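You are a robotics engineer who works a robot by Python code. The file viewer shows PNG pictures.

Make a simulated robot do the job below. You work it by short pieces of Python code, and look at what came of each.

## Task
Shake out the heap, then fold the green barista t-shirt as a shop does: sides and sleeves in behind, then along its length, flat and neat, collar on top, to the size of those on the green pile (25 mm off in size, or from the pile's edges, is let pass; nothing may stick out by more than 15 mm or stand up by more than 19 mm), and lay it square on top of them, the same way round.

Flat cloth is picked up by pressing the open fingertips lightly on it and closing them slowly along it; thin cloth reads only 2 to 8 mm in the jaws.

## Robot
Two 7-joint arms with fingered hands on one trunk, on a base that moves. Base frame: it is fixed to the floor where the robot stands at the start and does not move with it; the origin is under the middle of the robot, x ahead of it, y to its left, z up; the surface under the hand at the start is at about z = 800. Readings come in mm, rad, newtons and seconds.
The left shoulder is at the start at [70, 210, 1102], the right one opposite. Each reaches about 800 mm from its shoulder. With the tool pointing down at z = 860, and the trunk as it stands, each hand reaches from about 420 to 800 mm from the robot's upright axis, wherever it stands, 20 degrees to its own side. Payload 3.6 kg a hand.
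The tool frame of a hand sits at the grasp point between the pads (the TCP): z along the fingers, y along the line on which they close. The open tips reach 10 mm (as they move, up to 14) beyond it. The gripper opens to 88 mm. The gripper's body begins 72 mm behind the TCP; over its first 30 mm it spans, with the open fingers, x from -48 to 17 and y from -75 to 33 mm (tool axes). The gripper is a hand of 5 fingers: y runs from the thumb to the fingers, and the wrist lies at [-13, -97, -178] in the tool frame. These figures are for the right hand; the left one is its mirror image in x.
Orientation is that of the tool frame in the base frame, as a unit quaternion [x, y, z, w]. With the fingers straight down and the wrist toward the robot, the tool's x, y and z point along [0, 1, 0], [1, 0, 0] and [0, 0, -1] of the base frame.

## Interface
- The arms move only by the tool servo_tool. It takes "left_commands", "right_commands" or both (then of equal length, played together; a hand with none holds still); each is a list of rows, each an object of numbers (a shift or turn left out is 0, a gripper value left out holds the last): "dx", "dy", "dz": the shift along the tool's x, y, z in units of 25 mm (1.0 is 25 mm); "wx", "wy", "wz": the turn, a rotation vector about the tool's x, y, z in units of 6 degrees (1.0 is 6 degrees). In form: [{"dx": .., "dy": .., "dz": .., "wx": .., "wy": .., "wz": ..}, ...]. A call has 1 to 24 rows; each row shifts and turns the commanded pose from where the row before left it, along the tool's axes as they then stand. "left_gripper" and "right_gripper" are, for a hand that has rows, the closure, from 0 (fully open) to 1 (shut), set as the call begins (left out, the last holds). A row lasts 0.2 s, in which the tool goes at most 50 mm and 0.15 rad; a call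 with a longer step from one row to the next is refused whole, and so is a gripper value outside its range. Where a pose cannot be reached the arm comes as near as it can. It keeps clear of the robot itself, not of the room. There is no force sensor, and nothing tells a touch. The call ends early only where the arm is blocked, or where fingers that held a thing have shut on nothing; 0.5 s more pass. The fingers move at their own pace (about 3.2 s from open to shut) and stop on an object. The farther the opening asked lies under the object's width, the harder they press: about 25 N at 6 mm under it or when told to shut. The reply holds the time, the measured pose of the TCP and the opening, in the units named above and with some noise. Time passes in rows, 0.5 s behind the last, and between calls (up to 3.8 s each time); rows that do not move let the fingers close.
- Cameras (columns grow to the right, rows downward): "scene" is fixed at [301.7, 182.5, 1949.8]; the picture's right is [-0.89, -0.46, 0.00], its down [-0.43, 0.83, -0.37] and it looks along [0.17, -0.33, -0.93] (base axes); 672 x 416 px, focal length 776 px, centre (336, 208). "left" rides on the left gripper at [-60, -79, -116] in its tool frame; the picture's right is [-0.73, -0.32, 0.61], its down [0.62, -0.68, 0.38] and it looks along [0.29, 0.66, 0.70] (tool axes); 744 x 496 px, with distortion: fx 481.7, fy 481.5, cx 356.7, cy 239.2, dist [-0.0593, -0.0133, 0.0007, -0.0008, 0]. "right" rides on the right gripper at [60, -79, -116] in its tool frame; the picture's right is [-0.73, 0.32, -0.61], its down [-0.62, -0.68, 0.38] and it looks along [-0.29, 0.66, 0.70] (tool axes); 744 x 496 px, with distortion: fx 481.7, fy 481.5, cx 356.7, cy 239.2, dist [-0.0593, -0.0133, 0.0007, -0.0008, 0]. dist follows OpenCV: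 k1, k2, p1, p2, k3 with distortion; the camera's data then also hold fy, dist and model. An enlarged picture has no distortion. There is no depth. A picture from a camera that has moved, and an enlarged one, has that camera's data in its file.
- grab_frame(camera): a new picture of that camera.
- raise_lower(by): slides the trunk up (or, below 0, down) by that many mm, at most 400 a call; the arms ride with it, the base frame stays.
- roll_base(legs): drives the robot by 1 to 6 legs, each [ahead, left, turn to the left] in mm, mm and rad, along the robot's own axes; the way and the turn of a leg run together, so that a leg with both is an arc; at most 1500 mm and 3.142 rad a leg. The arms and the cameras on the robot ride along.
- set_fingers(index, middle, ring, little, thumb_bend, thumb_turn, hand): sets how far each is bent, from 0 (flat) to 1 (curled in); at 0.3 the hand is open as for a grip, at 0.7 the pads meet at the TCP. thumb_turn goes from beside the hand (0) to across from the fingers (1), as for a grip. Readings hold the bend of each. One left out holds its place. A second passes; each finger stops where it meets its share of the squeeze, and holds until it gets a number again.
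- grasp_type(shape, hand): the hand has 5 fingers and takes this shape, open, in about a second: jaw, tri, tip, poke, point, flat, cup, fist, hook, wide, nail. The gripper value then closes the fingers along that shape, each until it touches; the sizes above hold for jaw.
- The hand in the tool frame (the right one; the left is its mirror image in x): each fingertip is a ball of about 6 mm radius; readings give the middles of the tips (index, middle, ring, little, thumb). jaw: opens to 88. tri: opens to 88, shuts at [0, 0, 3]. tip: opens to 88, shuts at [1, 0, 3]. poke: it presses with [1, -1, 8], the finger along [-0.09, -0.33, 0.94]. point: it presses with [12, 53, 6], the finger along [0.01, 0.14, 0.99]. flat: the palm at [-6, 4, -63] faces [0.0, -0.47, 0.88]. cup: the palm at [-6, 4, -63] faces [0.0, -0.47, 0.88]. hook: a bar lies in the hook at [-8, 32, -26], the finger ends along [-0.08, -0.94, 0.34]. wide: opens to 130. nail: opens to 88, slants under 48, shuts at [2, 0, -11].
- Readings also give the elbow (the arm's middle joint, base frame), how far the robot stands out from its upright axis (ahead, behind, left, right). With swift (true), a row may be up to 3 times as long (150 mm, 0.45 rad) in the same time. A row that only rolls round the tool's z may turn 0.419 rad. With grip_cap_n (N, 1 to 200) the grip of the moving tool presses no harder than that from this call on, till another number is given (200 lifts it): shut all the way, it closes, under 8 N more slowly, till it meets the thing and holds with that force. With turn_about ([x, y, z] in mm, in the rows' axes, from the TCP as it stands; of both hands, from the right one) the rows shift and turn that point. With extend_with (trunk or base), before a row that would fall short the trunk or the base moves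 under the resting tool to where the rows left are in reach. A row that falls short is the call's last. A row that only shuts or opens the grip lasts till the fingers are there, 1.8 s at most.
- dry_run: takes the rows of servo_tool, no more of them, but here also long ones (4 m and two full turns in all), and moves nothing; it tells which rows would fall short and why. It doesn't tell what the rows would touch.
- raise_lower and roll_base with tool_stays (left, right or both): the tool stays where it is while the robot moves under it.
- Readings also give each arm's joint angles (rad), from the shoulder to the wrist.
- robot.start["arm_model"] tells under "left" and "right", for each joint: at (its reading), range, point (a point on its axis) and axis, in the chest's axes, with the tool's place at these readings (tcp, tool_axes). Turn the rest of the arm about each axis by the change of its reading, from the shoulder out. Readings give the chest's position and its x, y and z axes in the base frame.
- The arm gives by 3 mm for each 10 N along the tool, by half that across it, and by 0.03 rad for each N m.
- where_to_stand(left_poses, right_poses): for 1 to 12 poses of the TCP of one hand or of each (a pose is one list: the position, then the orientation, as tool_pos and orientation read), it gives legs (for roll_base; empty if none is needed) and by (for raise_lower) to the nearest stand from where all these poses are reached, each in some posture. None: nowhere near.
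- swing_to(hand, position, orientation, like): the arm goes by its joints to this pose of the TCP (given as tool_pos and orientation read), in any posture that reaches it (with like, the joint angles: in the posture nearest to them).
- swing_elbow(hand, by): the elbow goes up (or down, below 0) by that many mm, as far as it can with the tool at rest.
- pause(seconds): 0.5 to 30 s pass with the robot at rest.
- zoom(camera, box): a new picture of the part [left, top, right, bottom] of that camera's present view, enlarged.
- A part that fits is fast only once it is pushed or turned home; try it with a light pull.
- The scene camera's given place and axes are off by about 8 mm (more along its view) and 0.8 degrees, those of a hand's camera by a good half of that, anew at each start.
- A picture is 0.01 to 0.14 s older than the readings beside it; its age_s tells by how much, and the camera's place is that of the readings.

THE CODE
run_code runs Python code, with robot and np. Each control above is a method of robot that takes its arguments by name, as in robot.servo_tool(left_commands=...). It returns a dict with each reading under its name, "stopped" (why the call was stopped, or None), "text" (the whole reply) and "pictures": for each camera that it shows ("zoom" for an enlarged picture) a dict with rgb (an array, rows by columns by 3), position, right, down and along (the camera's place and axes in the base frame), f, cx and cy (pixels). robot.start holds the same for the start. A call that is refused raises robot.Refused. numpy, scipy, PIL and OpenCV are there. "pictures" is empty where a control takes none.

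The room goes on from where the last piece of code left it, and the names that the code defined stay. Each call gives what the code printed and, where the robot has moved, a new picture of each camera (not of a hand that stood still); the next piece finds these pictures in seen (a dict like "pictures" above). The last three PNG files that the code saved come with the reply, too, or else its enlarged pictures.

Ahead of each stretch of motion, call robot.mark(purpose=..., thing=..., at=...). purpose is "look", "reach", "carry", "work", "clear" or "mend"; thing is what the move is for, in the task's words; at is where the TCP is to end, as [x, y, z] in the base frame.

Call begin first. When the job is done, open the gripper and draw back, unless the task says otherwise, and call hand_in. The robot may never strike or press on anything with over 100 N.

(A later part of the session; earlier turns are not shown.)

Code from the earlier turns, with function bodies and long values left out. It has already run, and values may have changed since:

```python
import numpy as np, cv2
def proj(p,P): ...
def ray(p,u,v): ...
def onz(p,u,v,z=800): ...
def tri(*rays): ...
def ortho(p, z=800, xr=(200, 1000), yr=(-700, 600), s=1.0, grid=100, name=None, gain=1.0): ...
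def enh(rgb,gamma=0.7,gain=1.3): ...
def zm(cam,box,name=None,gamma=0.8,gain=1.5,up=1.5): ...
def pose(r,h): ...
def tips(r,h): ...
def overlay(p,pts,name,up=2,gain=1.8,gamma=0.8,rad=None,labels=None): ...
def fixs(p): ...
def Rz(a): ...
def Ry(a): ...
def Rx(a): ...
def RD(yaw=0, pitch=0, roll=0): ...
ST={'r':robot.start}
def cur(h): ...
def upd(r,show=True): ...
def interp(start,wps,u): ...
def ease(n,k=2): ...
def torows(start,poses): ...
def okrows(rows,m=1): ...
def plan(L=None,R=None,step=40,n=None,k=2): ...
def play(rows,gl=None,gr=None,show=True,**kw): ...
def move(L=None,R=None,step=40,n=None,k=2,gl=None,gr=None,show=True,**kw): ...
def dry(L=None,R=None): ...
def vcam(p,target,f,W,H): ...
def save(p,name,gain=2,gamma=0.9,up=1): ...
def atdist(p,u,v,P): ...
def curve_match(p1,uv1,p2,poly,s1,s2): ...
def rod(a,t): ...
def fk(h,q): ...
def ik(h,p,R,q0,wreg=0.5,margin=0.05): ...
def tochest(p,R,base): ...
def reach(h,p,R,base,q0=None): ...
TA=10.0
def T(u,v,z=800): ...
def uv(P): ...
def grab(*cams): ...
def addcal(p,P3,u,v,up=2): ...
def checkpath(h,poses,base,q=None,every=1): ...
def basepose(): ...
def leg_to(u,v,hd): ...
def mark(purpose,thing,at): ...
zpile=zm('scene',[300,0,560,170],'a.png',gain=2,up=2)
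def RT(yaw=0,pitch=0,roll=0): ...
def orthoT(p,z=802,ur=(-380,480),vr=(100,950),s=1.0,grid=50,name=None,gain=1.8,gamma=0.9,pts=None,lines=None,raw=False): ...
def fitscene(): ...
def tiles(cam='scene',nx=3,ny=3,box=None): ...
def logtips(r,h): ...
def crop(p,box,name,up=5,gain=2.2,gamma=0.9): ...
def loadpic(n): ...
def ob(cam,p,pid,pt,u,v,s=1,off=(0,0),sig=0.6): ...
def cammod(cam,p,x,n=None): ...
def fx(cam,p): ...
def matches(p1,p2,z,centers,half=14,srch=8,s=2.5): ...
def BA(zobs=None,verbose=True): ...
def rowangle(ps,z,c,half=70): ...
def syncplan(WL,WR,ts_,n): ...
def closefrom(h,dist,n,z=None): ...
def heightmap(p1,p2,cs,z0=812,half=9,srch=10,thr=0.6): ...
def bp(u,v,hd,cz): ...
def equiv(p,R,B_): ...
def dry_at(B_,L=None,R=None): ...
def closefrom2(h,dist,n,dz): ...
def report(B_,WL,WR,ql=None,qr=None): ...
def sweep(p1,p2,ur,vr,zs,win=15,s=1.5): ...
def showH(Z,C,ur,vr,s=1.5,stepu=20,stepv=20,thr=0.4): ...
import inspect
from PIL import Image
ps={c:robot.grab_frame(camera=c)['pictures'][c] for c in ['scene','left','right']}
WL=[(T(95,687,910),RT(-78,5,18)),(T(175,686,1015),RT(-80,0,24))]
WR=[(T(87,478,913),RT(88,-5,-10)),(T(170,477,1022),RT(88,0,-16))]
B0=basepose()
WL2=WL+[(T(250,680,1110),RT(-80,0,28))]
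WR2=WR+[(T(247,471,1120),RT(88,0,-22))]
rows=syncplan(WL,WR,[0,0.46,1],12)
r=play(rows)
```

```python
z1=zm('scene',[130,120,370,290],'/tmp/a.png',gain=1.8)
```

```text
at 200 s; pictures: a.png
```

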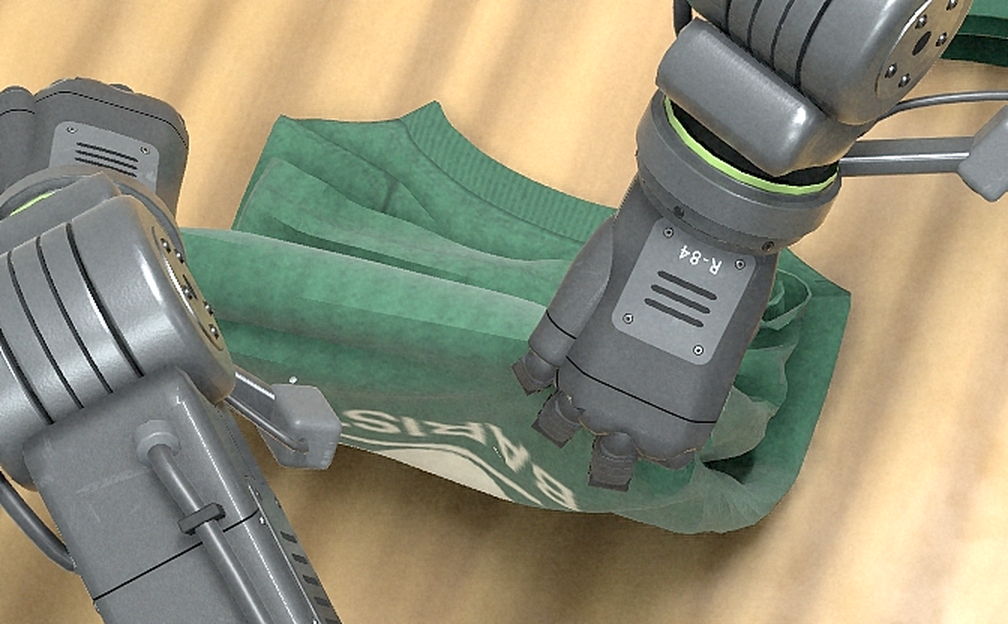

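```python
WL=[(T(255,665,1112),RT(-80,0,28))]
WR=[(T(252,454,1122),RT(88,0,-22))]
report(basepose(),WL,WR)
r=dry(WL,WR)
LL=[(T(440,492,1205),RT(-80,0,28)),(T(520,492,1115),RT(-80,0,26)),(T(650,492,990),RT(-80,-8,20)),(T(762,492,888),RT(-80,-15,12)),(T(815,492,885),RT(-78,4,12))]
RR_=[(T(440,282,1215),RT(88,0,-22)),(T(525,282,1125),RT(88,0,-20)),(T(658,282,995),RT(88,8,-12)),(T(772,282,888),RT(88,15,-5)),(T(825,282,885),RT(88,-4,-5))]
for B_ in [bp(660,-135,-10,1200),bp(660,-135,-8.4,1180),bp(640,-160,-8.4,1180),bp(660,-190,-8.4,1180),bp(600,-135,-8.4,1180)]:
    report(B_,LL,RR_)
print(robot.start['arm_model']['left'])
```

```text
[169. -22.] -8 1071.6 
   L 0(0.14,0.75,-1.13;z1173) 
   R 0(0.57,1.68,-1.27;z1160)
every row is in reach
left fingertips at the last pose, as now bent (base frame): [[698.0, -140.0, 1106.0], [709.0, -135.0, 1113.0], [717.0, -128.0, 1123.0], [724.0, -126.0, 1139.0], [695.0, -123.0, 1109.0]]
right fingertips at the last pose, as now bent (base frame): [[487.0, -166.0, 1117.0], [497.0, -165.0, 1121.0], [512.0, -166.0, 1130.0], [519.0, -165.0, 1145.0], [494.0, -183.0, 1120.0]]
[ 660. -135.] -10 1200 
   L 0(1.10,1.49,-1.23;z1245) 0(1.03,1.65,-1.00;z1221) 0(0.63,1.48,-0.93;z1189) 0(0.13,0.88,-0.96;z1139) 0(0.17,0.95,-0.66;z1112) 
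   R 0(-0.26,1.31,-1.03;z1332) 0(0.03,1.73,-0.90;z1293) 0(0.51,1.99,-0.64;z1194) 0(0.80,1.81,-0.70;z1100) 0(0.81,1.86,-0.88;z1135)
[ 660. -135.] -8 1180 
   L 0(1.03,1.42,-1.27;z1235) 0(0.97,1.60,-1.04;z1209) 0(0.59,1.45,-0.96;z1178) 0(0.09,0.86,-0.99;z1130) 0(0.13,0.94,-0.70;z1102) 
   R 0(-0.24,1.29,-1.09;z1315) 0(0.06,1.73,-0.97;z1273) 0(0.55,2.02,-0.71;z1172) 0(0.85,1.87,-0.72;z1088) 0(0.87,1.91,-0.92;z1120)
[ 640. -160.] -8 1180 
   L 0(0.93,1.31,-1.26;z1240) 0(0.86,1.47,-1.04;z1211) 0(0.48,1.28,-0.96;z1178) 0(-0.17,0.34,-1.02;z1129) 0(-0.06,0.58,-0.74;z1104) 
   R 0(-0.20,1.27,-1.10;z1309) 0(0.11,1.69,-0.98;z1264) 0(0.58,1.94,-0.75;z1162) 0(0.83,1.75,-0.81;z1083) 0(0.85,1.80,-0.98;z1115)
[ 660. -190.] -8 1180 
   L 0(0.85,1.10,-1.29;z1243) 0(0.81,1.29,-1.07;z1209) 0(0.45,1.11,-0.97;z1175) 12(-0.19,0.19,-1.02;z1131) 5(-0.20,0.19,-0.81;z1116) 
   R 0(-0.31,1.03,-1.11;z1301) 0(0.02,1.51,-0.98;z1259) 0(0.48,1.79,-0.77;z1158) 0(0.72,1.63,-0.84;z1076) 0(0.74,1.67,-0.99;z1111)
[ 600. -135.] -8 1180 
   L 0(0.93,1.48,-1.22;z1243) 0(0.84,1.60,-1.01;z1216) 0(0.42,1.34,-0.96;z1181) 0(-0.23,0.39,-1.01;z1128) 0(-0.13,0.60,-0.71;z1104) 
   R 0(-0.04,1.52,-1.11;z1314) 0(0.25,1.88,-1.00;z1263) 0(0.74,2.07,-0.76;z1160) 0(0.97,1.83,-0.82;z1093) 0(0.99,1.87,-0.99;z1120)
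{'at': [2.44957, 0.54053, -2.02196, 2.00852, 1.61809, -1.19084, 1.41389], 'range': [[-1.15192, 2.96706], [-0.40143, 2.56563], [-2.56563, 2.56563], [0.03491, 2.51327], [-2.86234, 2.86234], [-1.41372, 1.41372], [-3.00197, 3.00197]], 'point': [[67.5, 143.3, 0.2], [67.5, 211.2, 0.1], [117.7, 258.7, 60.9], [253.2, 346.8, 205.2], [307.1, 265.4, 204.3], [374.5, 83.8, 163.3], [407.7, 83.8, 119.5]], 'axis': [[0.0, -1.0, 0.0009], [-0.7714, 0.0006, 0.6364], [-0.5456, -0.5152, -0.6609], [0.5514, 0.3732, -0.7461], [-0.3403, 0.9172, 0.2072], [-0.7868, -0.1571, -0.5968], [-0.6043, 0.0001, 0.7967]], 'slides': [False, False, False, False, False, False, False], 'tcp': [471.9, 71.2, -14.2], 'tool_axes': [[-0.0006, 1.0, -0.0006], [1.0, 0.0006, 0.0032], [0.0032, -0.0006, -1.0]], 'A': [array([ 0.       , -0.9999996,  0.0009   ]), array([-0.77137559,  0.00059998,  0.63637987]), array([-0.5456275 , -0.51522597, -0.66093331]), array([ 0.55140402,  0.37320272, -0.74610544]), array([-0.3403014 ,  0.91720377,  0.20720085]), array([-0.78683742, -0.15710747, -0.59682838]), array([-0.60432738,  0.0001    ,  0.7967361 ])]}
at 200 s; pictures: scene
```

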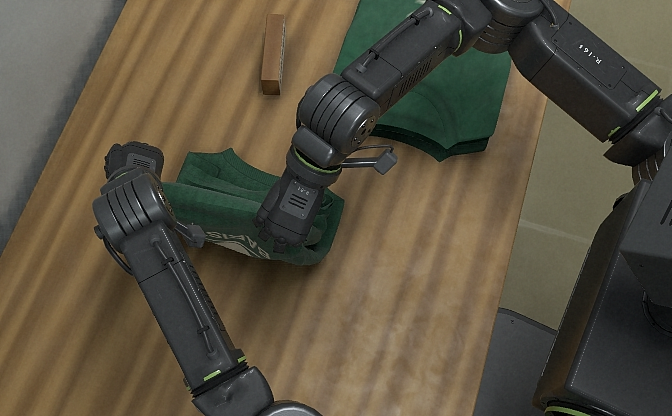

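```python
mark('carry','folded green barista t-shirt',T(255,665,1212))
r=move(L=WL,R=WR,n=7,show=False)
r=upd(robot.raise_lower(by=100))
for h in ['left','right']: print(h,uv(cur(h)[0]).round(1),r[h+'_bend'])
```

```text
t 205.0 stopped None
  left [700.3, -135.2, 1211.4] [0.956, 0.169, 0.235, -0.041] open 0.0 elbow [362.0, 76.0, 1275.0] q [1.904, 0.182, -1.459, 0.833, 1.712, -1.127, -0.726]
  right [492.0, -170.2, 1221.7] [-0.071, 0.979, 0.012, 0.19] open 0.0 elbow [343.0, -519.0, 1273.0] q [1.927, 0.59, -1.314, 1.719, 1.936, -1.223, -0.569]
  base [7.6, -170.5, 0.028] chest [15.3, -173.0, 1171.6]
left [ 254.8  666.2 1211.4] [0.68, 0.7, 0.72, 0.72, 0.67, 1.0]
right [ 253.   455.  1221.7] [0.67, 0.71, 0.71, 0.72, 0.64, 1.0]
at 205 s; pictures: scene, right, left
```

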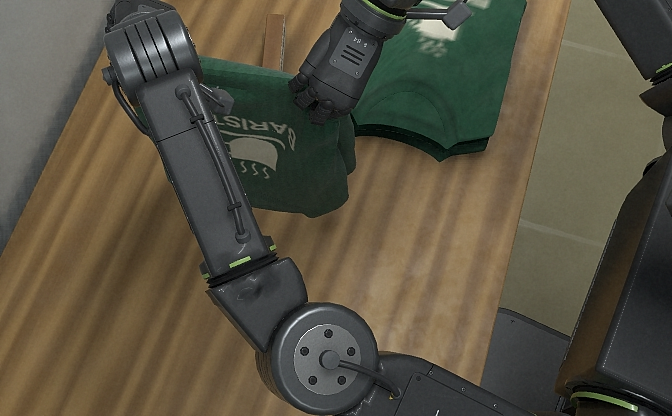

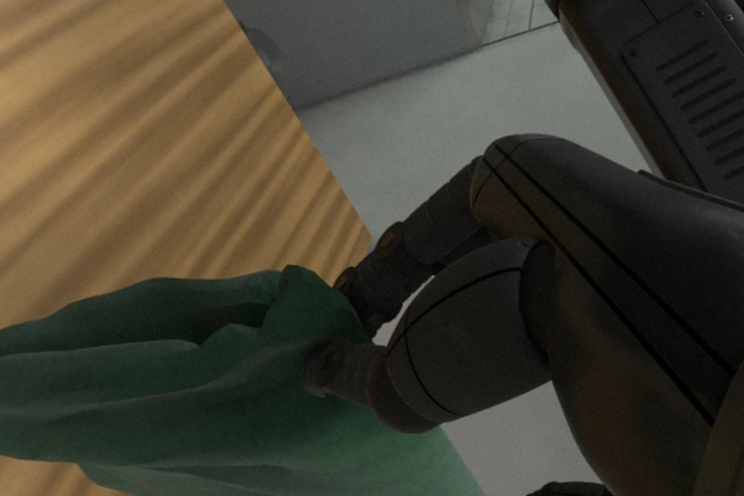

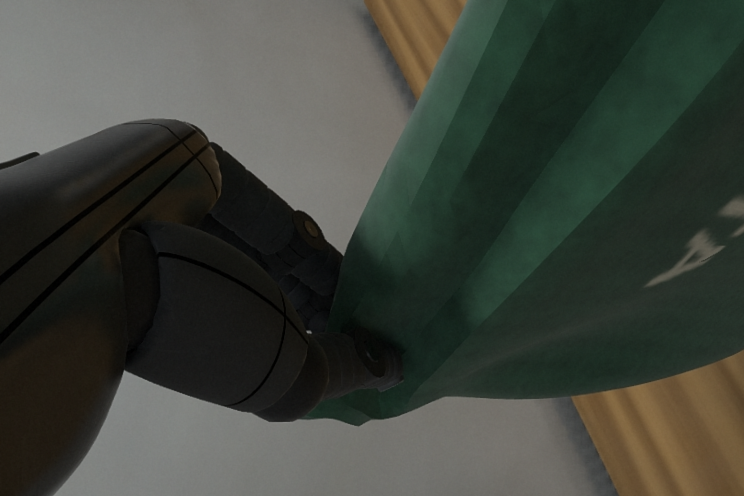

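```python
z1=zm('scene',[130,40,400,230],'/tmp/a.png',gain=2.0)
g=grab('right','left')
Image.fromarray(enh(g['right']['rgb'],0.8,2.0)).save('/tmp/b.png')
Image.fromarray(enh(g['left']['rgb'],0.8,2.0)).save('/tmp/c.png')
```

```text
at 206 s; pictures: a.png, b.png, c.png
```

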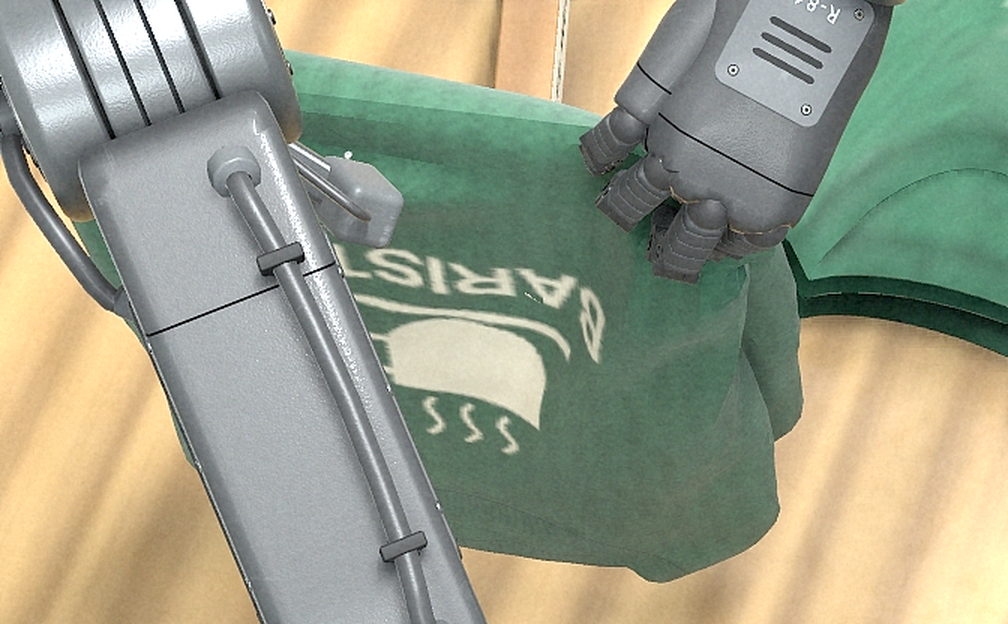

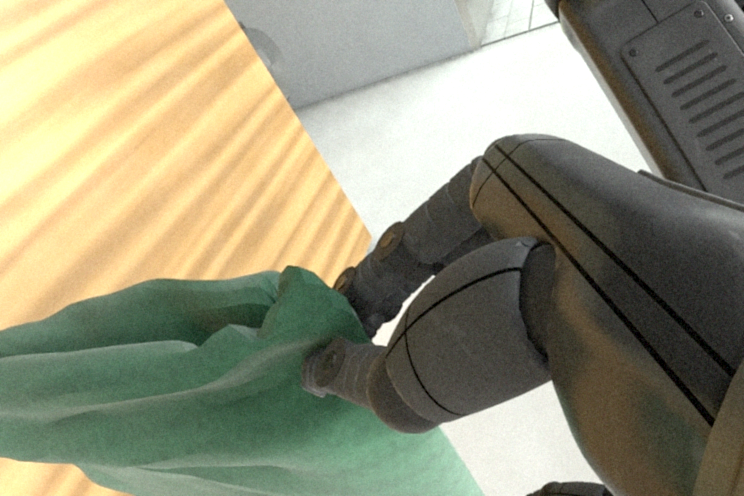

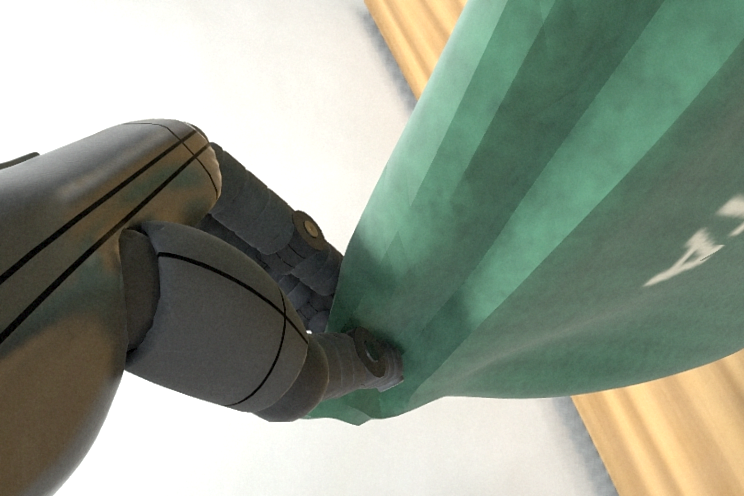

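```python
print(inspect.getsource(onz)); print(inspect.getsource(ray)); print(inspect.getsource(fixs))
q=fixs(z1)
for nm,px in [('neck tip',(660,582)),('shoulder',(778,515)),('hem corner',(802,415)),('collar mid',(470,548)),('far edge',(190,455))]:
    print(nm,[tuple(uv(onz(q,np.array(px)/1.5,z)).round()) for z in (880,900,920,940,960,1000)])
```

```text
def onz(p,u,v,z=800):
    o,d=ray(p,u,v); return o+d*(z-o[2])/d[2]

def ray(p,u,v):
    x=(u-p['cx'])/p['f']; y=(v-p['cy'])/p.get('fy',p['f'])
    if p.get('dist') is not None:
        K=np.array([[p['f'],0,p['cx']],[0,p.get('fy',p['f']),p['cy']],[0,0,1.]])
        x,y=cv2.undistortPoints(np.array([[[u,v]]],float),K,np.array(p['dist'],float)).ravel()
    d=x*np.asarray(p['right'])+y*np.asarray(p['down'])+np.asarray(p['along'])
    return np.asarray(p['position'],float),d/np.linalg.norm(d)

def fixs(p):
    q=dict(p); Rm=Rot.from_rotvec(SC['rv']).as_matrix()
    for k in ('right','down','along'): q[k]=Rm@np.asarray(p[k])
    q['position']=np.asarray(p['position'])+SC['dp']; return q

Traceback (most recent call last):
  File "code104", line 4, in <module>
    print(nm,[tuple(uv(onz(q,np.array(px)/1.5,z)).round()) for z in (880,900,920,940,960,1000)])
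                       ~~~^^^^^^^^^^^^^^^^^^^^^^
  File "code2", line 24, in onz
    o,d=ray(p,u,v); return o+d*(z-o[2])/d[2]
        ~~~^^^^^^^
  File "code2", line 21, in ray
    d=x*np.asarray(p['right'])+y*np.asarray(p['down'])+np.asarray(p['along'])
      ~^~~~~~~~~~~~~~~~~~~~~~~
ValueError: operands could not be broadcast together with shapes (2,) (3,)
at 206 s; pictures: none, as the robot has not moved
```

```python
for nm,px in [('neck tip',(660,582)),('shoulder',(778,515)),('hem corner',(802,415)),('collar mid',(470,548)),('far edge',(190,455))]:
    print(nm,[uv(onz(q,px[0]/1.5,px[1]/1.5,z)).round().tolist() for z in (880,900,920,940,960,1000)])
print(uv(q['position']))
```

```text
neck tip [[252.0, 472.0, 880.0], [245.0, 469.0, 900.0], [238.0, 467.0, 920.0], [231.0, 464.0, 940.0], [224.0, 461.0, 960.0], [209.0, 455.0, 1000.0]]
shoulder [[300.0, 431.0, 880.0], [292.0, 429.0, 900.0], [284.0, 427.0, 920.0], [276.0, 425.0, 940.0], [268.0, 423.0, 960.0], [252.0, 419.0, 1000.0]]
hem corner [[351.0, 436.0, 880.0], [342.0, 433.0, 900.0], [333.0, 431.0, 920.0], [324.0, 429.0, 940.0], [315.0, 427.0, 960.0], [297.0, 423.0, 1000.0]]
collar mid [[242.0, 559.0, 880.0], [235.0, 555.0, 900.0], [228.0, 550.0, 920.0], [221.0, 546.0, 940.0], [214.0, 541.0, 960.0], [200.0, 533.0, 1000.0]]
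far edge [[245.0, 697.0, 880.0], [238.0, 690.0, 900.0], [231.0, 683.0, 920.0], [224.0, 676.0, 940.0], [217.0, 669.0, 960.0], [203.0, 655.0, 1000.0]]
[-130.62908582  320.94887639 1953.43893445]
at 206 s; pictures: none, as the robot has not moved
```

```python
mark('carry','folded green barista t-shirt',T(410,494,1211))
b=basepose(); bu,bv,_=uv(np.array([b[0],b[1],0])); print(bu,bv,b)
leg=leg_to(bu+156,bv-171.5,b[2]); print(leg)
r=upd(robot.roll_base(legs=[leg]))
for h in ['left','right']: print(h,uv(cur(h)[0]).round(1),r[h+'_bend'])
b=basepose(); print(uv(np.array([b[0],b[1],0])),b[2]-TA)
```

```text
169.22944803885014 -22.122475369318842 (7.6, -170.5, np.float64(1.604281826366305), 1171.6)
[-146.8846576370364, -179.36874686201776, 0.0]
t 208.4 stopped None
  left [559.1, -318.8, 1211.6] [0.956, 0.167, 0.238, -0.042] open 0.0 elbow [221.0, -105.0, 1275.0] q [1.906, 0.185, -1.461, 0.841, 1.705, -1.124, -0.723]
  right [350.7, -352.8, 1222.0] [-0.069, 0.979, 0.012, 0.19] open 0.0 elbow [200.0, -702.0, 1273.0] q [1.929, 0.59, -1.314, 1.717, 1.937, -1.223, -0.569]
  base [-131.2, -352.2, 0.028] chest [-126.0, -353.5, 1171.5]
left [ 411.   495.2 1211.6] [0.68, 0.7, 0.72, 0.72, 0.67, 1.0]
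right [ 408.3  284.1 1222. ] [0.67, 0.71, 0.71, 0.72, 0.64, 1.0]
[ 324.0666497  -190.36566537    0.        ] -8.395718173633695
at 209 s; pictures: scene, right, left
```

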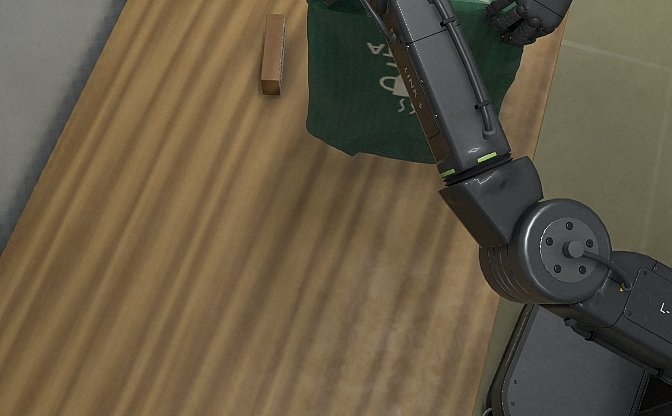

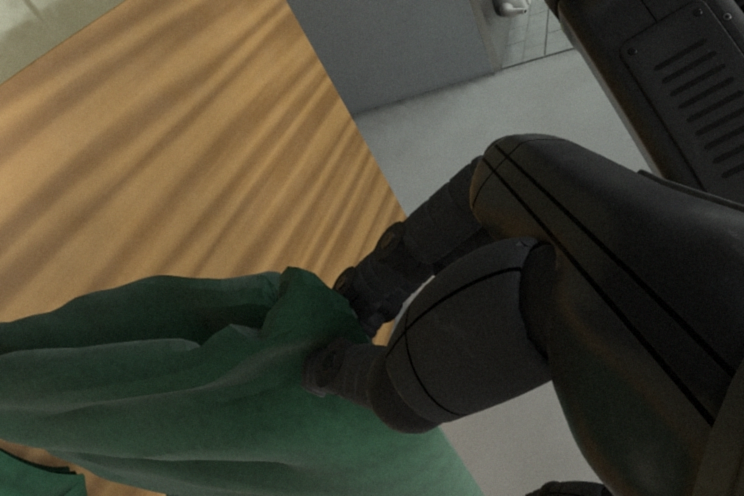

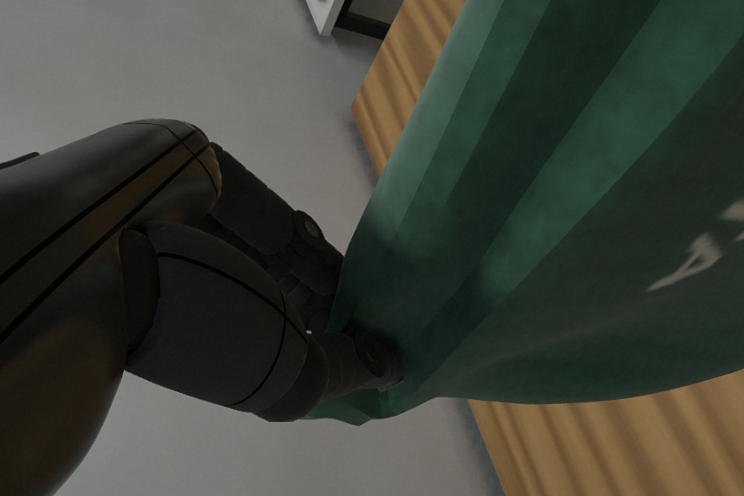

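```python
cl,cr=cur('left'),cur('right')
ql=np.array(ST['r']['left_joint angles']); qr=np.array(ST['r']['right_joint angles'])
for s in np.linspace(0,1,6):
    B_=bp(324+s*(650-324),-190+s*55,-8.4,1171.5)
    ql,e1,e2,el=reach('left',*cl,B_,ql); qr,f1,f2,er=reach('right',*cr,B_,qr)
    print(round(s,1),ql.round(2),round(e1,1),uv(el).round(),'|',qr.round(2),round(f1,1),uv(er).round())
report(B_,LL,RR_,ql,qr)
z2=zm('scene',[290,0,550,190],'/tmp/a.png',gain=2.0)
```

```text
0.0 [ 1.89  0.15 -1.46  0.76  1.71 -1.13 -0.76] 0.0 [ 152.  197. 1273.] | [ 1.92  0.59 -1.32  1.69  1.94 -1.23 -0.6 ] 0.0 [ 722.   75. 1271.]
0.2 [ 1.89  0.39 -1.45  1.05  1.71 -1.14 -0.71] 0.0 [ 143.  207. 1269.] | [ 1.96  0.44 -1.35  1.68  1.89 -1.17 -0.45] 0.0 [ 748.  105. 1288.]
0.4 [ 1.89  0.58 -1.44  1.21  1.74 -1.17 -0.74] 0.0 [ 150.  205. 1262.] | [ 2.    0.27 -1.37  1.63  1.84 -1.12 -0.33] 0.0 [ 765.  131. 1303.]
0.6 [ 1.89  0.75 -1.41  1.31  1.78 -1.21 -0.81] 0.0 [ 168.  196. 1252.] | [ 2.04  0.09 -1.39  1.53  1.8  -1.09 -0.25] 0.0 [ 775.  149. 1316.]
0.8 [ 1.88  0.9  -1.39  1.36  1.83 -1.26 -0.91] 0.0 [ 195.  183. 1243.] | [ 2.08 -0.11 -1.4   1.37  1.79 -1.07 -0.2 ] 0.0 [ 779.  158. 1323.]
1.0 [ 1.88  1.02 -1.36  1.34  1.88 -1.32 -1.03] 0.0 [ 232.  170. 1234.] | [ 2.11 -0.32 -1.39  1.14  1.79 -1.08 -0.22] 0.0 [ 778.  155. 1322.]
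[ 650. -135.] -8 1171.5 
   L 0(1.01,1.42,-1.27;z1233) 0(0.94,1.59,-1.04;z1207) 0(0.56,1.44,-0.96;z1178) 0(0.06,0.82,-1.00;z1127) 0(0.10,0.92,-0.70;z1101) 
   R 0(-0.20,1.31,-1.05;z1324) 0(0.10,1.74,-0.91;z1287) 0(0.58,2.04,-0.66;z1186) 0(0.88,1.88,-0.71;z1094) 0(0.89,1.92,-0.90;z1127)
at 213 s; pictures: a.png
```

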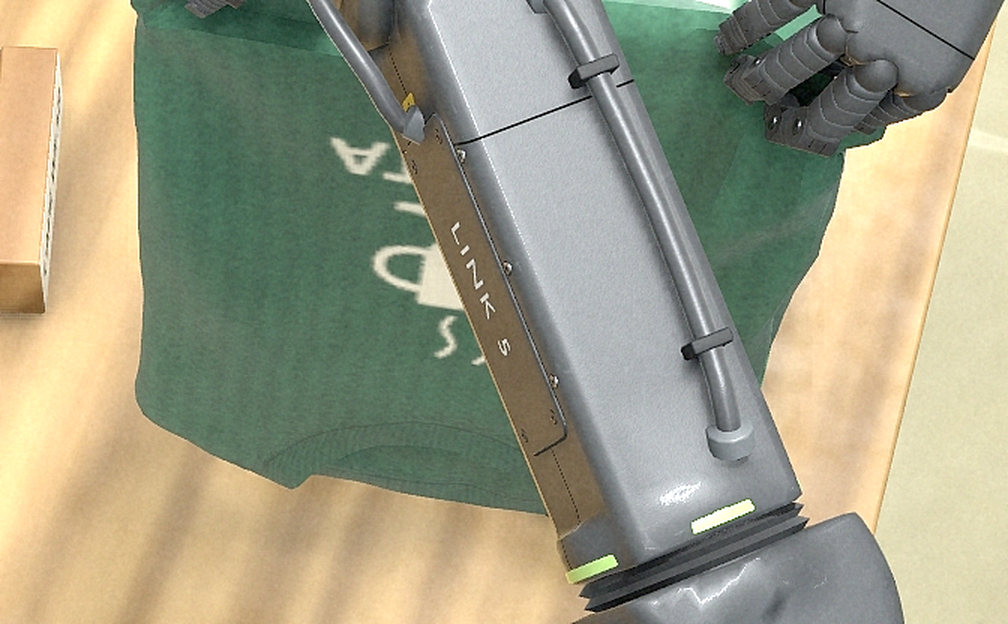

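```python
mark('carry','folded green barista t-shirt',cur('left')[0])
b=basepose()
r=upd(robot.roll_base(legs=[leg_to(640,-122,b[2])],tool_stays='both'))
for h in ['left','right']: print(h,uv(cur(h)[0]).round(1),r[h+'_bend'])
b=basepose(); print(uv(np.array([b[0],b[1],0])),b[2]-TA)
report(b,LL,RR_)
z2=zm('scene',[290,0,550,190],'/tmp/a.png',gain=2.0)
```

```text
t 220.9 stopped None
  left [555.0, -312.9, 1211.7] [0.956, 0.167, 0.238, -0.042] open 0.0 elbow [208.0, -176.0, 1230.0] q [1.874, 1.068, -1.326, 1.461, 1.861, -1.323, -0.958]
  right [347.4, -346.9, 1221.8] [-0.068, 0.979, 0.011, 0.191] open 0.0 elbow [302.0, -739.0, 1329.0] q [2.131, -0.276, -1.382, 1.258, 1.768, -1.073, -0.127]
  base [-10.6, -648.3, 0.028] chest [-7.7, -645.2, 1171.3]
left [ 404.5  492.2 1211.7] [0.68, 0.7, 0.72, 0.72, 0.67, 1.0]
right [ 402.   281.9 1221.8] [0.67, 0.71, 0.71, 0.72, 0.64, 1.0]
[ 636.61019559 -123.01507576    0.        ] -8.395718173633695
[ 637. -123.] -8 1171.3 
   L 0(1.02,1.49,-1.27;z1230) 0(0.94,1.65,-1.05;z1205) 0(0.55,1.48,-0.98;z1174) 0(0.04,0.86,-1.01;z1125) 0(0.09,0.95,-0.70;z1098) 
   R 0(-0.15,1.41,-1.06;z1326) 0(0.14,1.82,-0.92;z1286) 0(0.64,2.10,-0.67;z1183) 0(0.94,1.92,-0.71;z1097) 0(0.95,1.96,-0.91;z1127)
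at 222 s; pictures: scene, right, left, a.png
```

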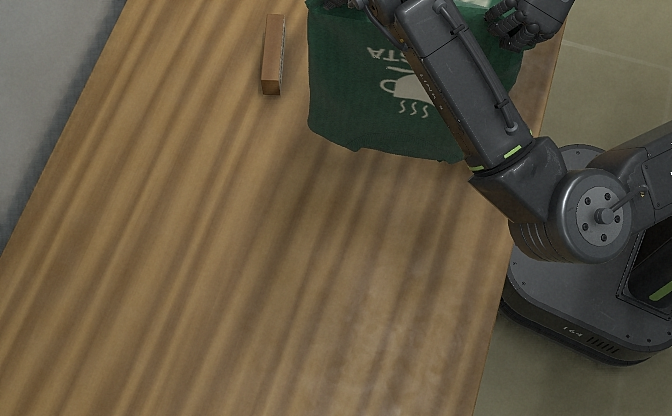

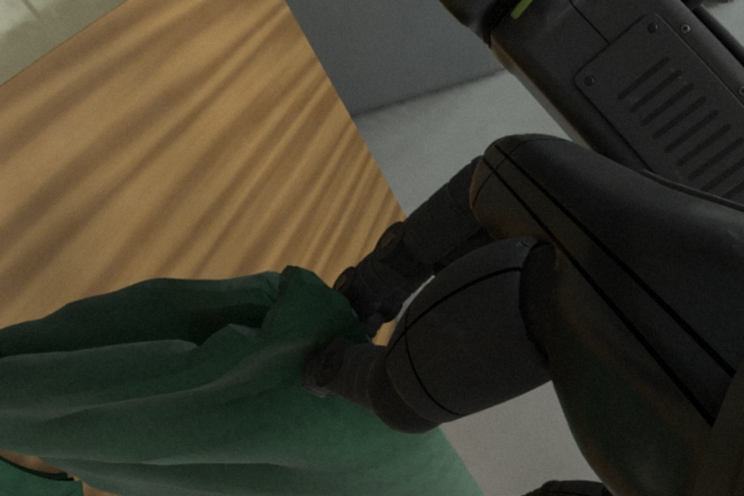

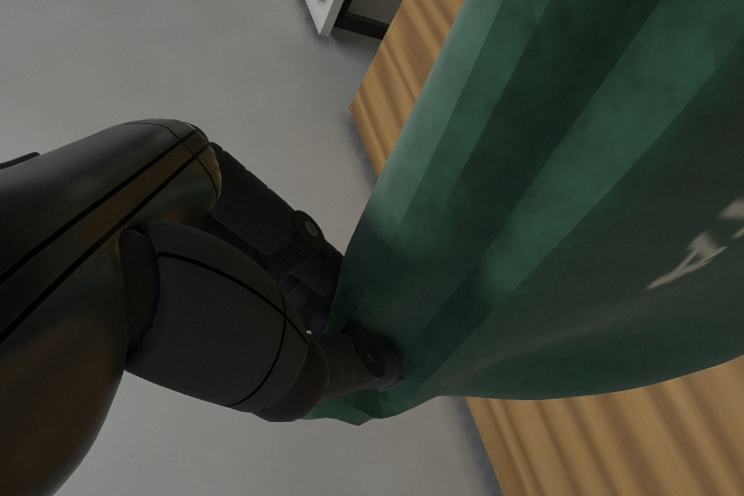

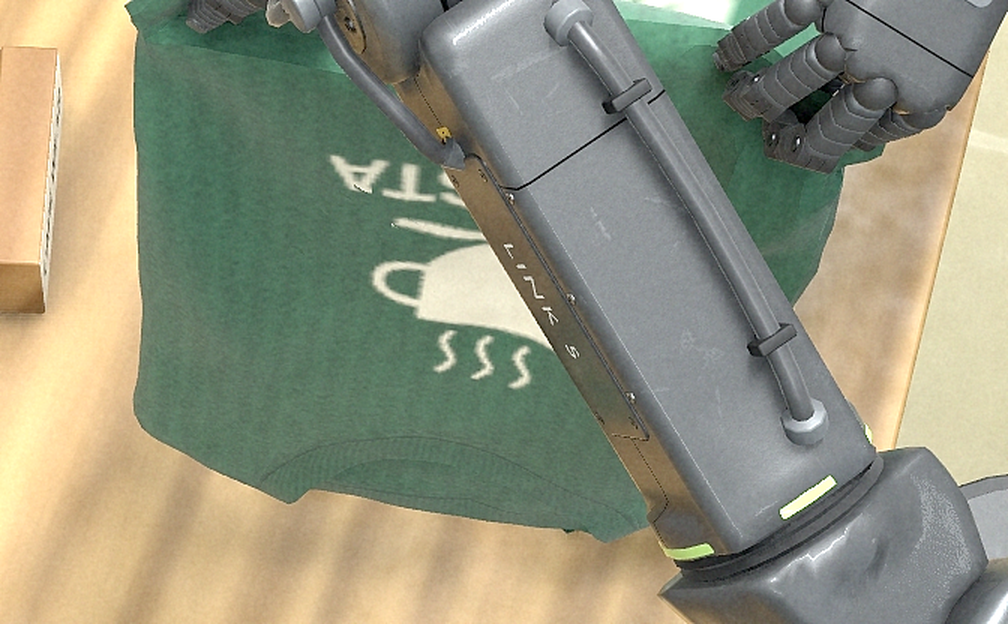

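```python
q1=fixs(z1); q2=fixs(z2)
sh=T(402.0+404.5,281.9+492.2,0)/2-T(253+254.8,455+666.2,0)/2
def tri2(px1,px2):
    o1,d1=ray(q1,px1[0]/1.5,px1[1]/1.5); o2,d2=ray(q2,px2[0]/1.5,px2[1]/1.5); o1=o1+sh
    A=np.c_[d1,-d2]; s,t=np.linalg.lstsq(A,o2-o1,rcond=None)[0]
    a,b=o1+s*d1,o2+t*d2; return uv((a+b)/2).round(1),round(np.linalg.norm(a-b),1)
print('near tip',tri2((660,582),(610,543)))
print('steam1',tri2((428,432),(438,371)),'steam3',tri2((505,453),(513,388)))
for nm,px in [('far tip',(293,502)),('near tip',(610,543)),('far shoulder',(140,425))]:
    print(nm,[uv(onz(q2,px[0]/1.5,px[1]/1.5,z)).round().tolist() for z in (890,900,910,920,940,960)])
```

```text
near tip (array([400.3, 297.4, 878.5]), np.float64(4.3))
steam1 (array([ 384.2,  387.5, 1018.7]), np.float64(1.4)) steam3 (array([ 385.5,  355.4, 1018.8]), np.float64(0.2))
far tip [[368.0, 441.0, 890.0], [363.0, 440.0, 900.0], [359.0, 439.0, 910.0], [354.0, 438.0, 920.0], [345.0, 436.0, 940.0], [335.0, 433.0, 960.0]]
near tip [[393.0, 296.0, 890.0], [388.0, 297.0, 900.0], [383.0, 297.0, 910.0], [378.0, 297.0, 920.0], [368.0, 298.0, 940.0], [358.0, 298.0, 960.0]]
far shoulder [[384.0, 521.0, 890.0], [379.0, 519.0, 900.0], [374.0, 517.0, 910.0], [370.0, 515.0, 920.0], [360.0, 512.0, 940.0], [350.0, 508.0, 960.0]]
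at 222 s; pictures: none, as the robot has not moved
```

```python
r=ST['r']
PO={}
for h in ['left','right']:
    ft=np.array(r[h+'_fingertips']); print(h,ft.tolist())
    PO[h]=(ft[4]+(ft[0]+ft[1])/2)/2
    p,R=cur(h); print(' pinch off',PO[h],' now',uv(p+R@PO[h]).round(1)); print('  tips',[uv(p+R@f).round().tolist() for f in ft])
G0={'left':(T(40.1,689.6,817.2),RT(-75,7.5,14)),'right':(T(31.1,477,816),RT(88,-7.5,-6))}
for h in G0: print(h,'at grip',uv(G0[h][0]+G0[h][1]@PO[h]).round(1))
```

```text
left [[-5.5, 3.2, 4.3], [9.2, 2.6, 4.2], [22.3, -0.8, -1.2], [36.7, -0.1, -11.1], [-0.5, -12.2, 3.3]]
 pinch off [ 0.675 -4.65   3.775]  now [ 399.5  493.8 1208.7]
  tips [[408.0, 490.0, 1205.0], [405.0, 503.0, 1212.0], [400.0, 511.0, 1223.0], [400.0, 519.0, 1239.0], [392.0, 491.0, 1209.0]]
right [[4.7, 4.0, 4.1], [-4.9, 3.2, 4.9], [-23.4, 0.0, 1.1], [-35.5, 0.7, -10.6], [0.8, -13.1, 3.0]]
 pinch off [ 0.35 -4.75  3.75]  now [ 406.8  282.8 1218.2]
  tips [[398.0, 279.0, 1216.0], [399.0, 288.0, 1219.0], [403.0, 304.0, 1230.0], [402.0, 311.0, 1245.0], [415.0, 282.0, 1219.0]]
left at grip [ 35.7 690.  813.1]
right at grip [ 36.3 476.9 812.9]
at 222 s; pictures: none, as the robot has not moved
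```

```python
def PP(h,u,v,z,R): return (T(u,v,z)-R@PO[h],R)
VL,VR=497.5,285.0
path=[(452,1166),(505,1122),(590,1053),(683,955),(732,890)]
oL=[(-80,0,26),(-80,-2,24),(-80,-6,21),(-80,-12,16),(-80,-18,13)]
oR=[(88,0,-20),(88,2,-18),(88,6,-15),(88,12,-9),(88,18,-6)]
WL=[PP('left',u,VL,z,RT(*o)) for (u,z),o in zip(path,oL)]
WR=[PP('right',u,VR,z,RT(*o)) for (u,z),o in zip(path,oR)]
report(basepose(),WL,WR)
r=robot.dry_run(left_commands=torows(cur('left'),WL),right_commands=torows(cur('right'),WR)); print(r['text'])
for pit in (25,35):
    report(basepose(),WL+[PP('left',752,VL,890,RT(-80,-pit,13))],WR+[PP('right',752,VR,890,RT(88,pit,-6))])
```

```text
[ 637. -123.] -8 1171.3 
   L 0(1.01,1.52,-1.21;z1219) 0(0.91,1.58,-1.13;z1212) 0(0.70,1.54,-1.06;z1199) 0(0.36,1.27,-1.02;z1165) 0(0.09,0.91,-1.04;z1133) 
   R 0(-0.11,1.50,-0.99;z1307) 0(0.08,1.75,-0.89;z1283) 0(0.39,2.01,-0.76;z1231) 0(0.72,2.06,-0.62;z1148) 0(0.86,1.94,-0.62;z1091)
every row is in reach
left fingertips at the last pose, as now bent (base frame): [[615.0, -646.0, 886.0], [628.0, -641.0, 890.0], [638.0, -636.0, 897.0], [651.0, -637.0, 910.0], [613.0, -630.0, 893.0]]
right fingertips at the last pose, as now bent (base frame): [[402.0, -664.0, 892.0], [412.0, -664.0, 892.0], [431.0, -666.0, 896.0], [442.0, -668.0, 908.0], [410.0, -680.0, 888.0]]
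[ 637. -123.] -8 1171.3 
   L 0(1.01,1.52,-1.21;z1219) 0(0.91,1.58,-1.13;z1212) 0(0.70,1.54,-1.06;z1199) 0(0.36,1.27,-1.02;z1165) 0(0.09,0.91,-1.04;z1133) 0(-0.13,0.60,-1.15;z1133) 
   R 0(-0.11,1.50,-0.99;z1307) 0(0.08,1.75,-0.89;z1283) 0(0.39,2.01,-0.76;z1231) 0(0.72,2.06,-0.62;z1148) 0(0.86,1.94,-0.62;z1091) 0(0.92,1.89,-0.66;z1072)
[ 637. -123.] -8 1171.3 
   L 0(1.01,1.52,-1.21;z1219) 0(0.91,1.58,-1.13;z1212) 0(0.70,1.54,-1.06;z1199) 0(0.36,1.27,-1.02;z1165) 0(0.09,0.91,-1.04;z1133) 8(-0.35,0.21,-1.28;z1130) 
   R 0(-0.11,1.50,-0.99;z1307) 0(0.08,1.75,-0.89;z1283) 0(0.39,2.01,-0.76;z1231) 0(0.72,2.06,-0.62;z1148) 0(0.86,1.94,-0.62;z1091) 0(0.92,1.83,-0.72;z1041)
at 222 s; pictures: scene
```

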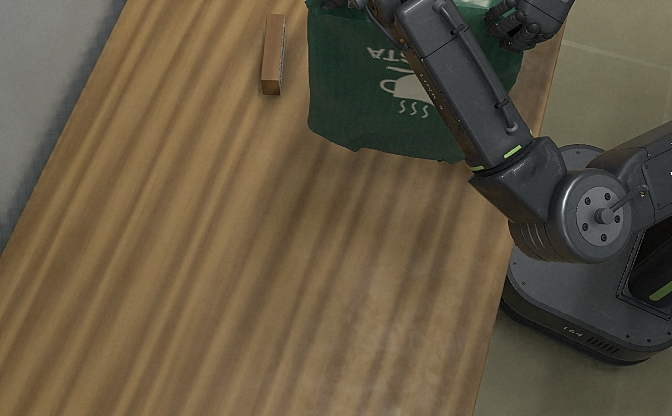

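```python
mark('carry','folded green barista t-shirt',WL[2][0])
rows=syncplan(WL[:3],WR[:3],[0,0.28,0.56,1],16)
r=play(rows)
for h in ['left','right']:
    p,R=cur(h); print(h,uv(p+R@PO[h]).round(1),r[h+'_bend'])
z3=zm('scene',[290,0,550,190],'/tmp/a.png',gain=2.0)
```

```text
t 226.0 stopped None
  left [592.3, -501.9, 1056.7] [0.969, 0.159, 0.171, -0.08] open 0.0 elbow [297.0, -251.0, 1205.0] q [1.7, 0.712, -1.548, 1.571, 1.59, -1.04, -0.513]
  right [381.8, -527.7, 1057.0] [-0.063, 0.988, 0.06, 0.125] open 0.0 elbow [349.0, -937.0, 1260.0] q [1.89, 0.384, -1.723, 2.026, 1.576, -0.656, -0.023]
  base [-10.6, -648.2, 0.028] chest [-7.0, -647.2, 1171.5]
left [ 591.9  497.3 1053.9] [0.69, 0.71, 0.72, 0.72, 0.67, 1.0]
right [ 590.3  284.8 1052.8] [0.67, 0.71, 0.71, 0.72, 0.64, 1.0]
at 226 s; pictures: scene, right, left, a.png
```

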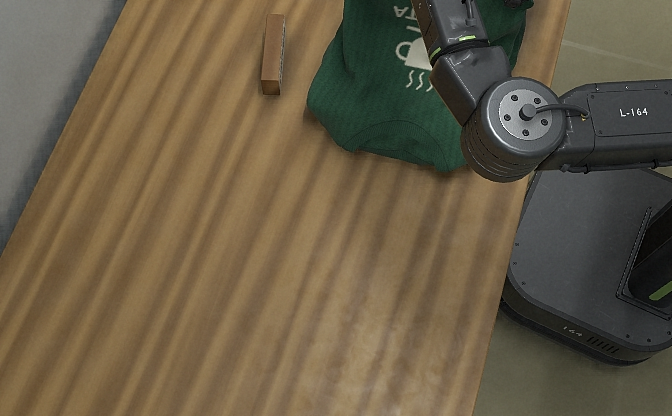

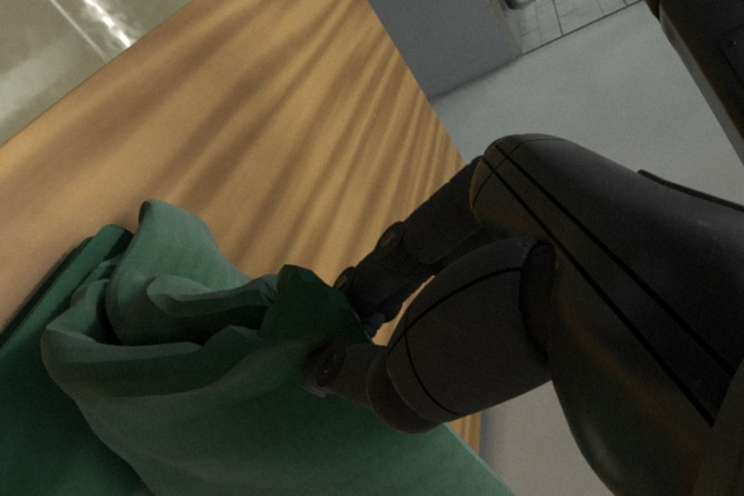

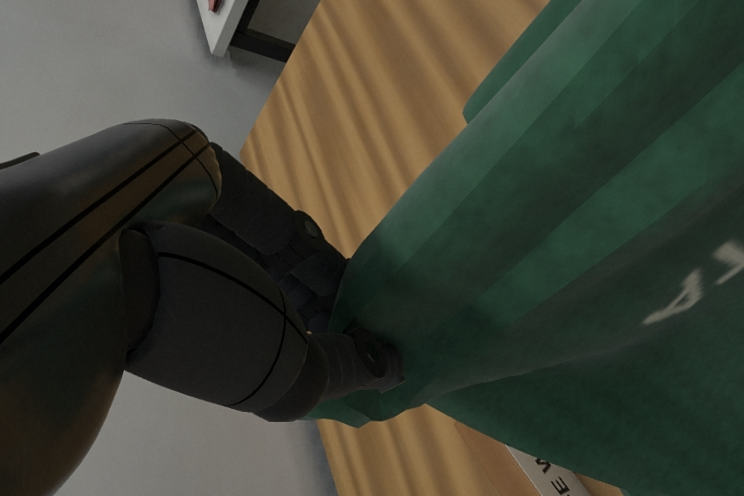

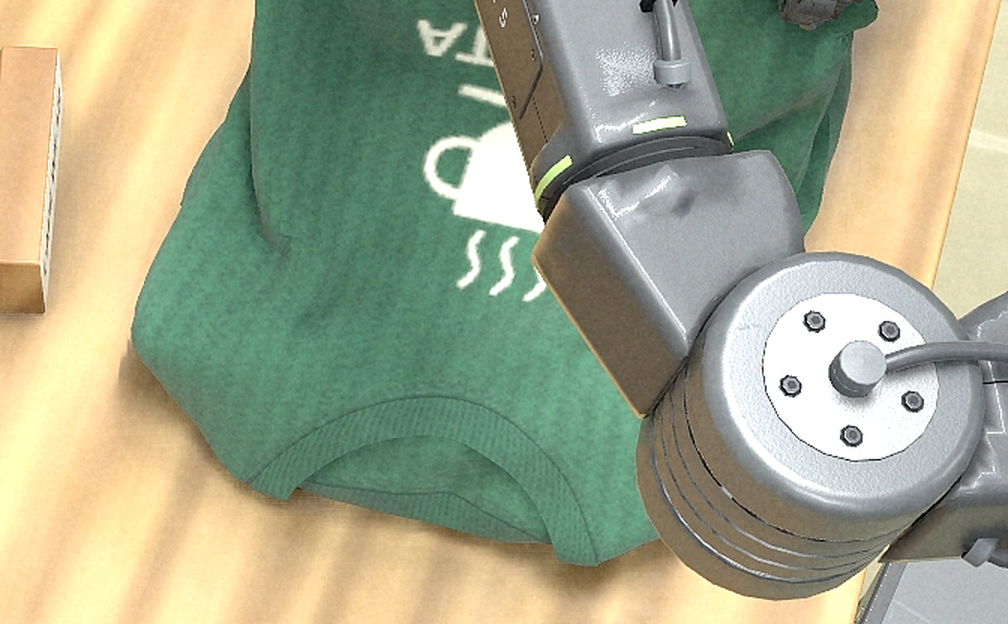

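```python
q3=fixs(z3)
for nm,px in [('far tip',(288,499)),('near tip',(598,566)),('far shoulder',(133,340)),('far edge',(185,195))]:
    print(nm,[uv(onz(q3,px[0]/1.5,px[1]/1.5,z)).round().tolist() for z in (820,840,860,880,900)])
PILE=[(440,462),(482,524),(797,524),(797,249),(482,249),(440,310)]
orthoT(q3,z=865,ur=(350,700),vr=(200,600),s=2,name='/tmp/a.png',lines=[PILE],gain=2)
g=grab('right','left')
Image.fromarray(enh(g['right']['rgb'],0.8,2.2)).resize((1116,744),Image.LANCZOS).save('/tmp/b.png')
orthoT(fixs(zpile),z=853,ur=(350,700),vr=(200,600),s=2,name='/tmp/c.png',lines=[PILE],gain=2)
```

```text
far tip [[402.0, 452.0, 820.0], [392.0, 450.0, 840.0], [383.0, 447.0, 860.0], [373.0, 445.0, 880.0], [364.0, 443.0, 900.0]]
near tip [[413.0, 297.0, 820.0], [404.0, 298.0, 840.0], [394.0, 298.0, 860.0], [385.0, 299.0, 880.0], [375.0, 299.0, 900.0]]
far shoulder [[463.0, 553.0, 820.0], [452.0, 549.0, 840.0], [442.0, 545.0, 860.0], [431.0, 540.0, 880.0], [421.0, 536.0, 900.0]]
far edge [[552.0, 554.0, 820.0], [540.0, 550.0, 840.0], [528.0, 546.0, 860.0], [516.0, 542.0, 880.0], [504.0, 538.0, 900.0]]
at 226 s; pictures: a.png, b.png, c.png
```

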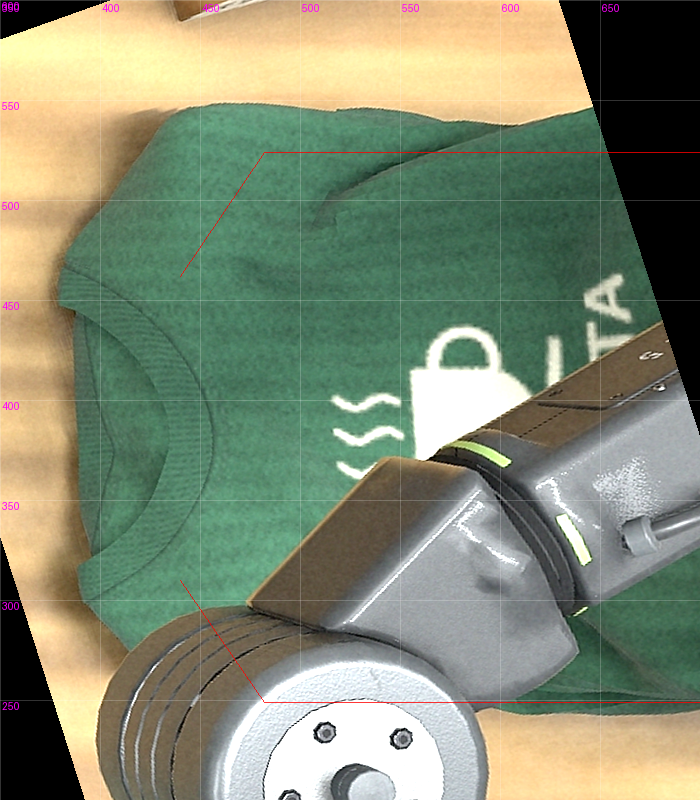

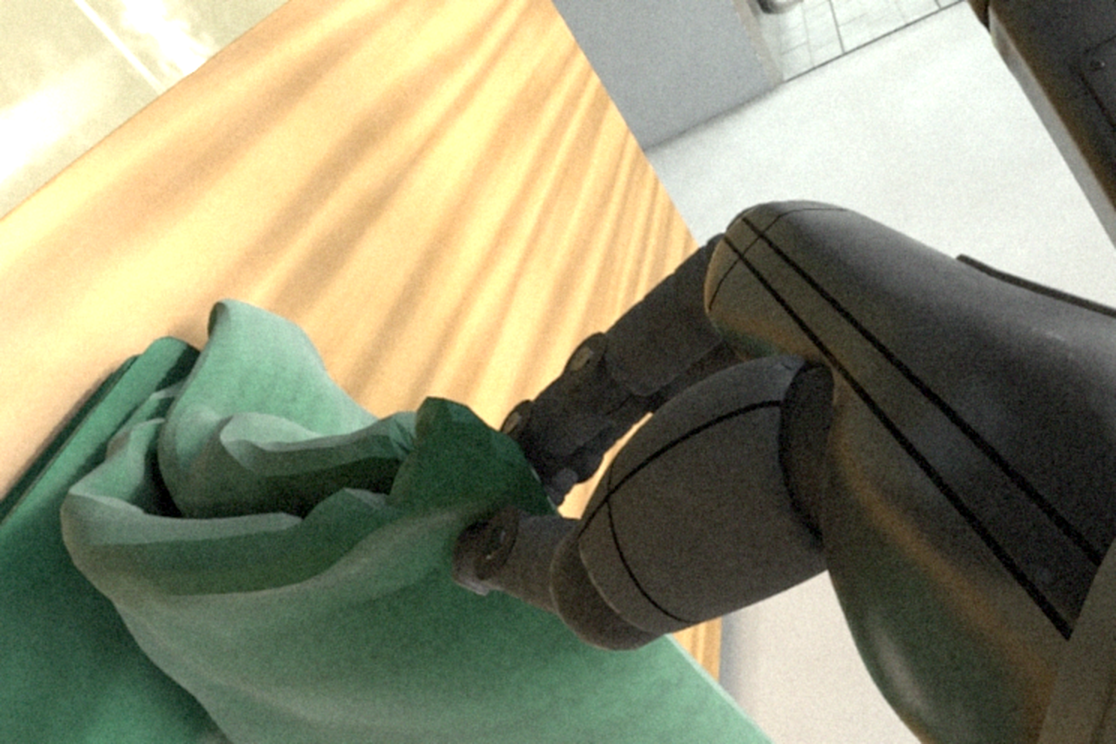

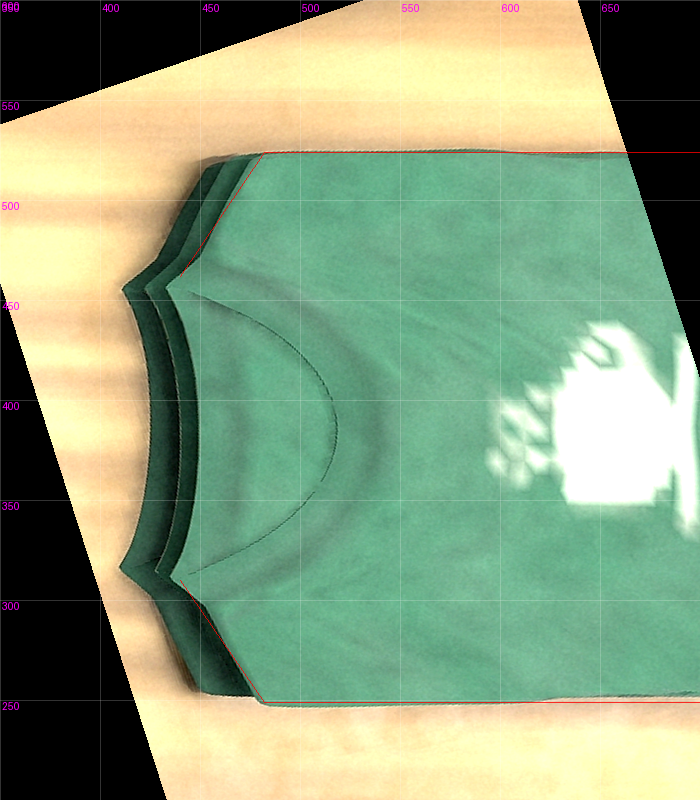

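```python
za=zm('scene',[285,60,405,175],'/tmp/a.png',gain=2.2,up=1.5)
zb=zm('right',[0,170,300,400],'/tmp/b.png',gain=2.4,up=1.3)
pr=fx('right',g['right'])
orthoT(pr,z=860,ur=(350,700),vr=(180,450),s=2.5,name='/tmp/c.png',lines=[PILE],gain=2.4)
print(uv(pr['position']))
```

```text
[ 671.77247931  194.07200158 1147.68843548]
at 226 s; pictures: a.png, b.png, c.png
```

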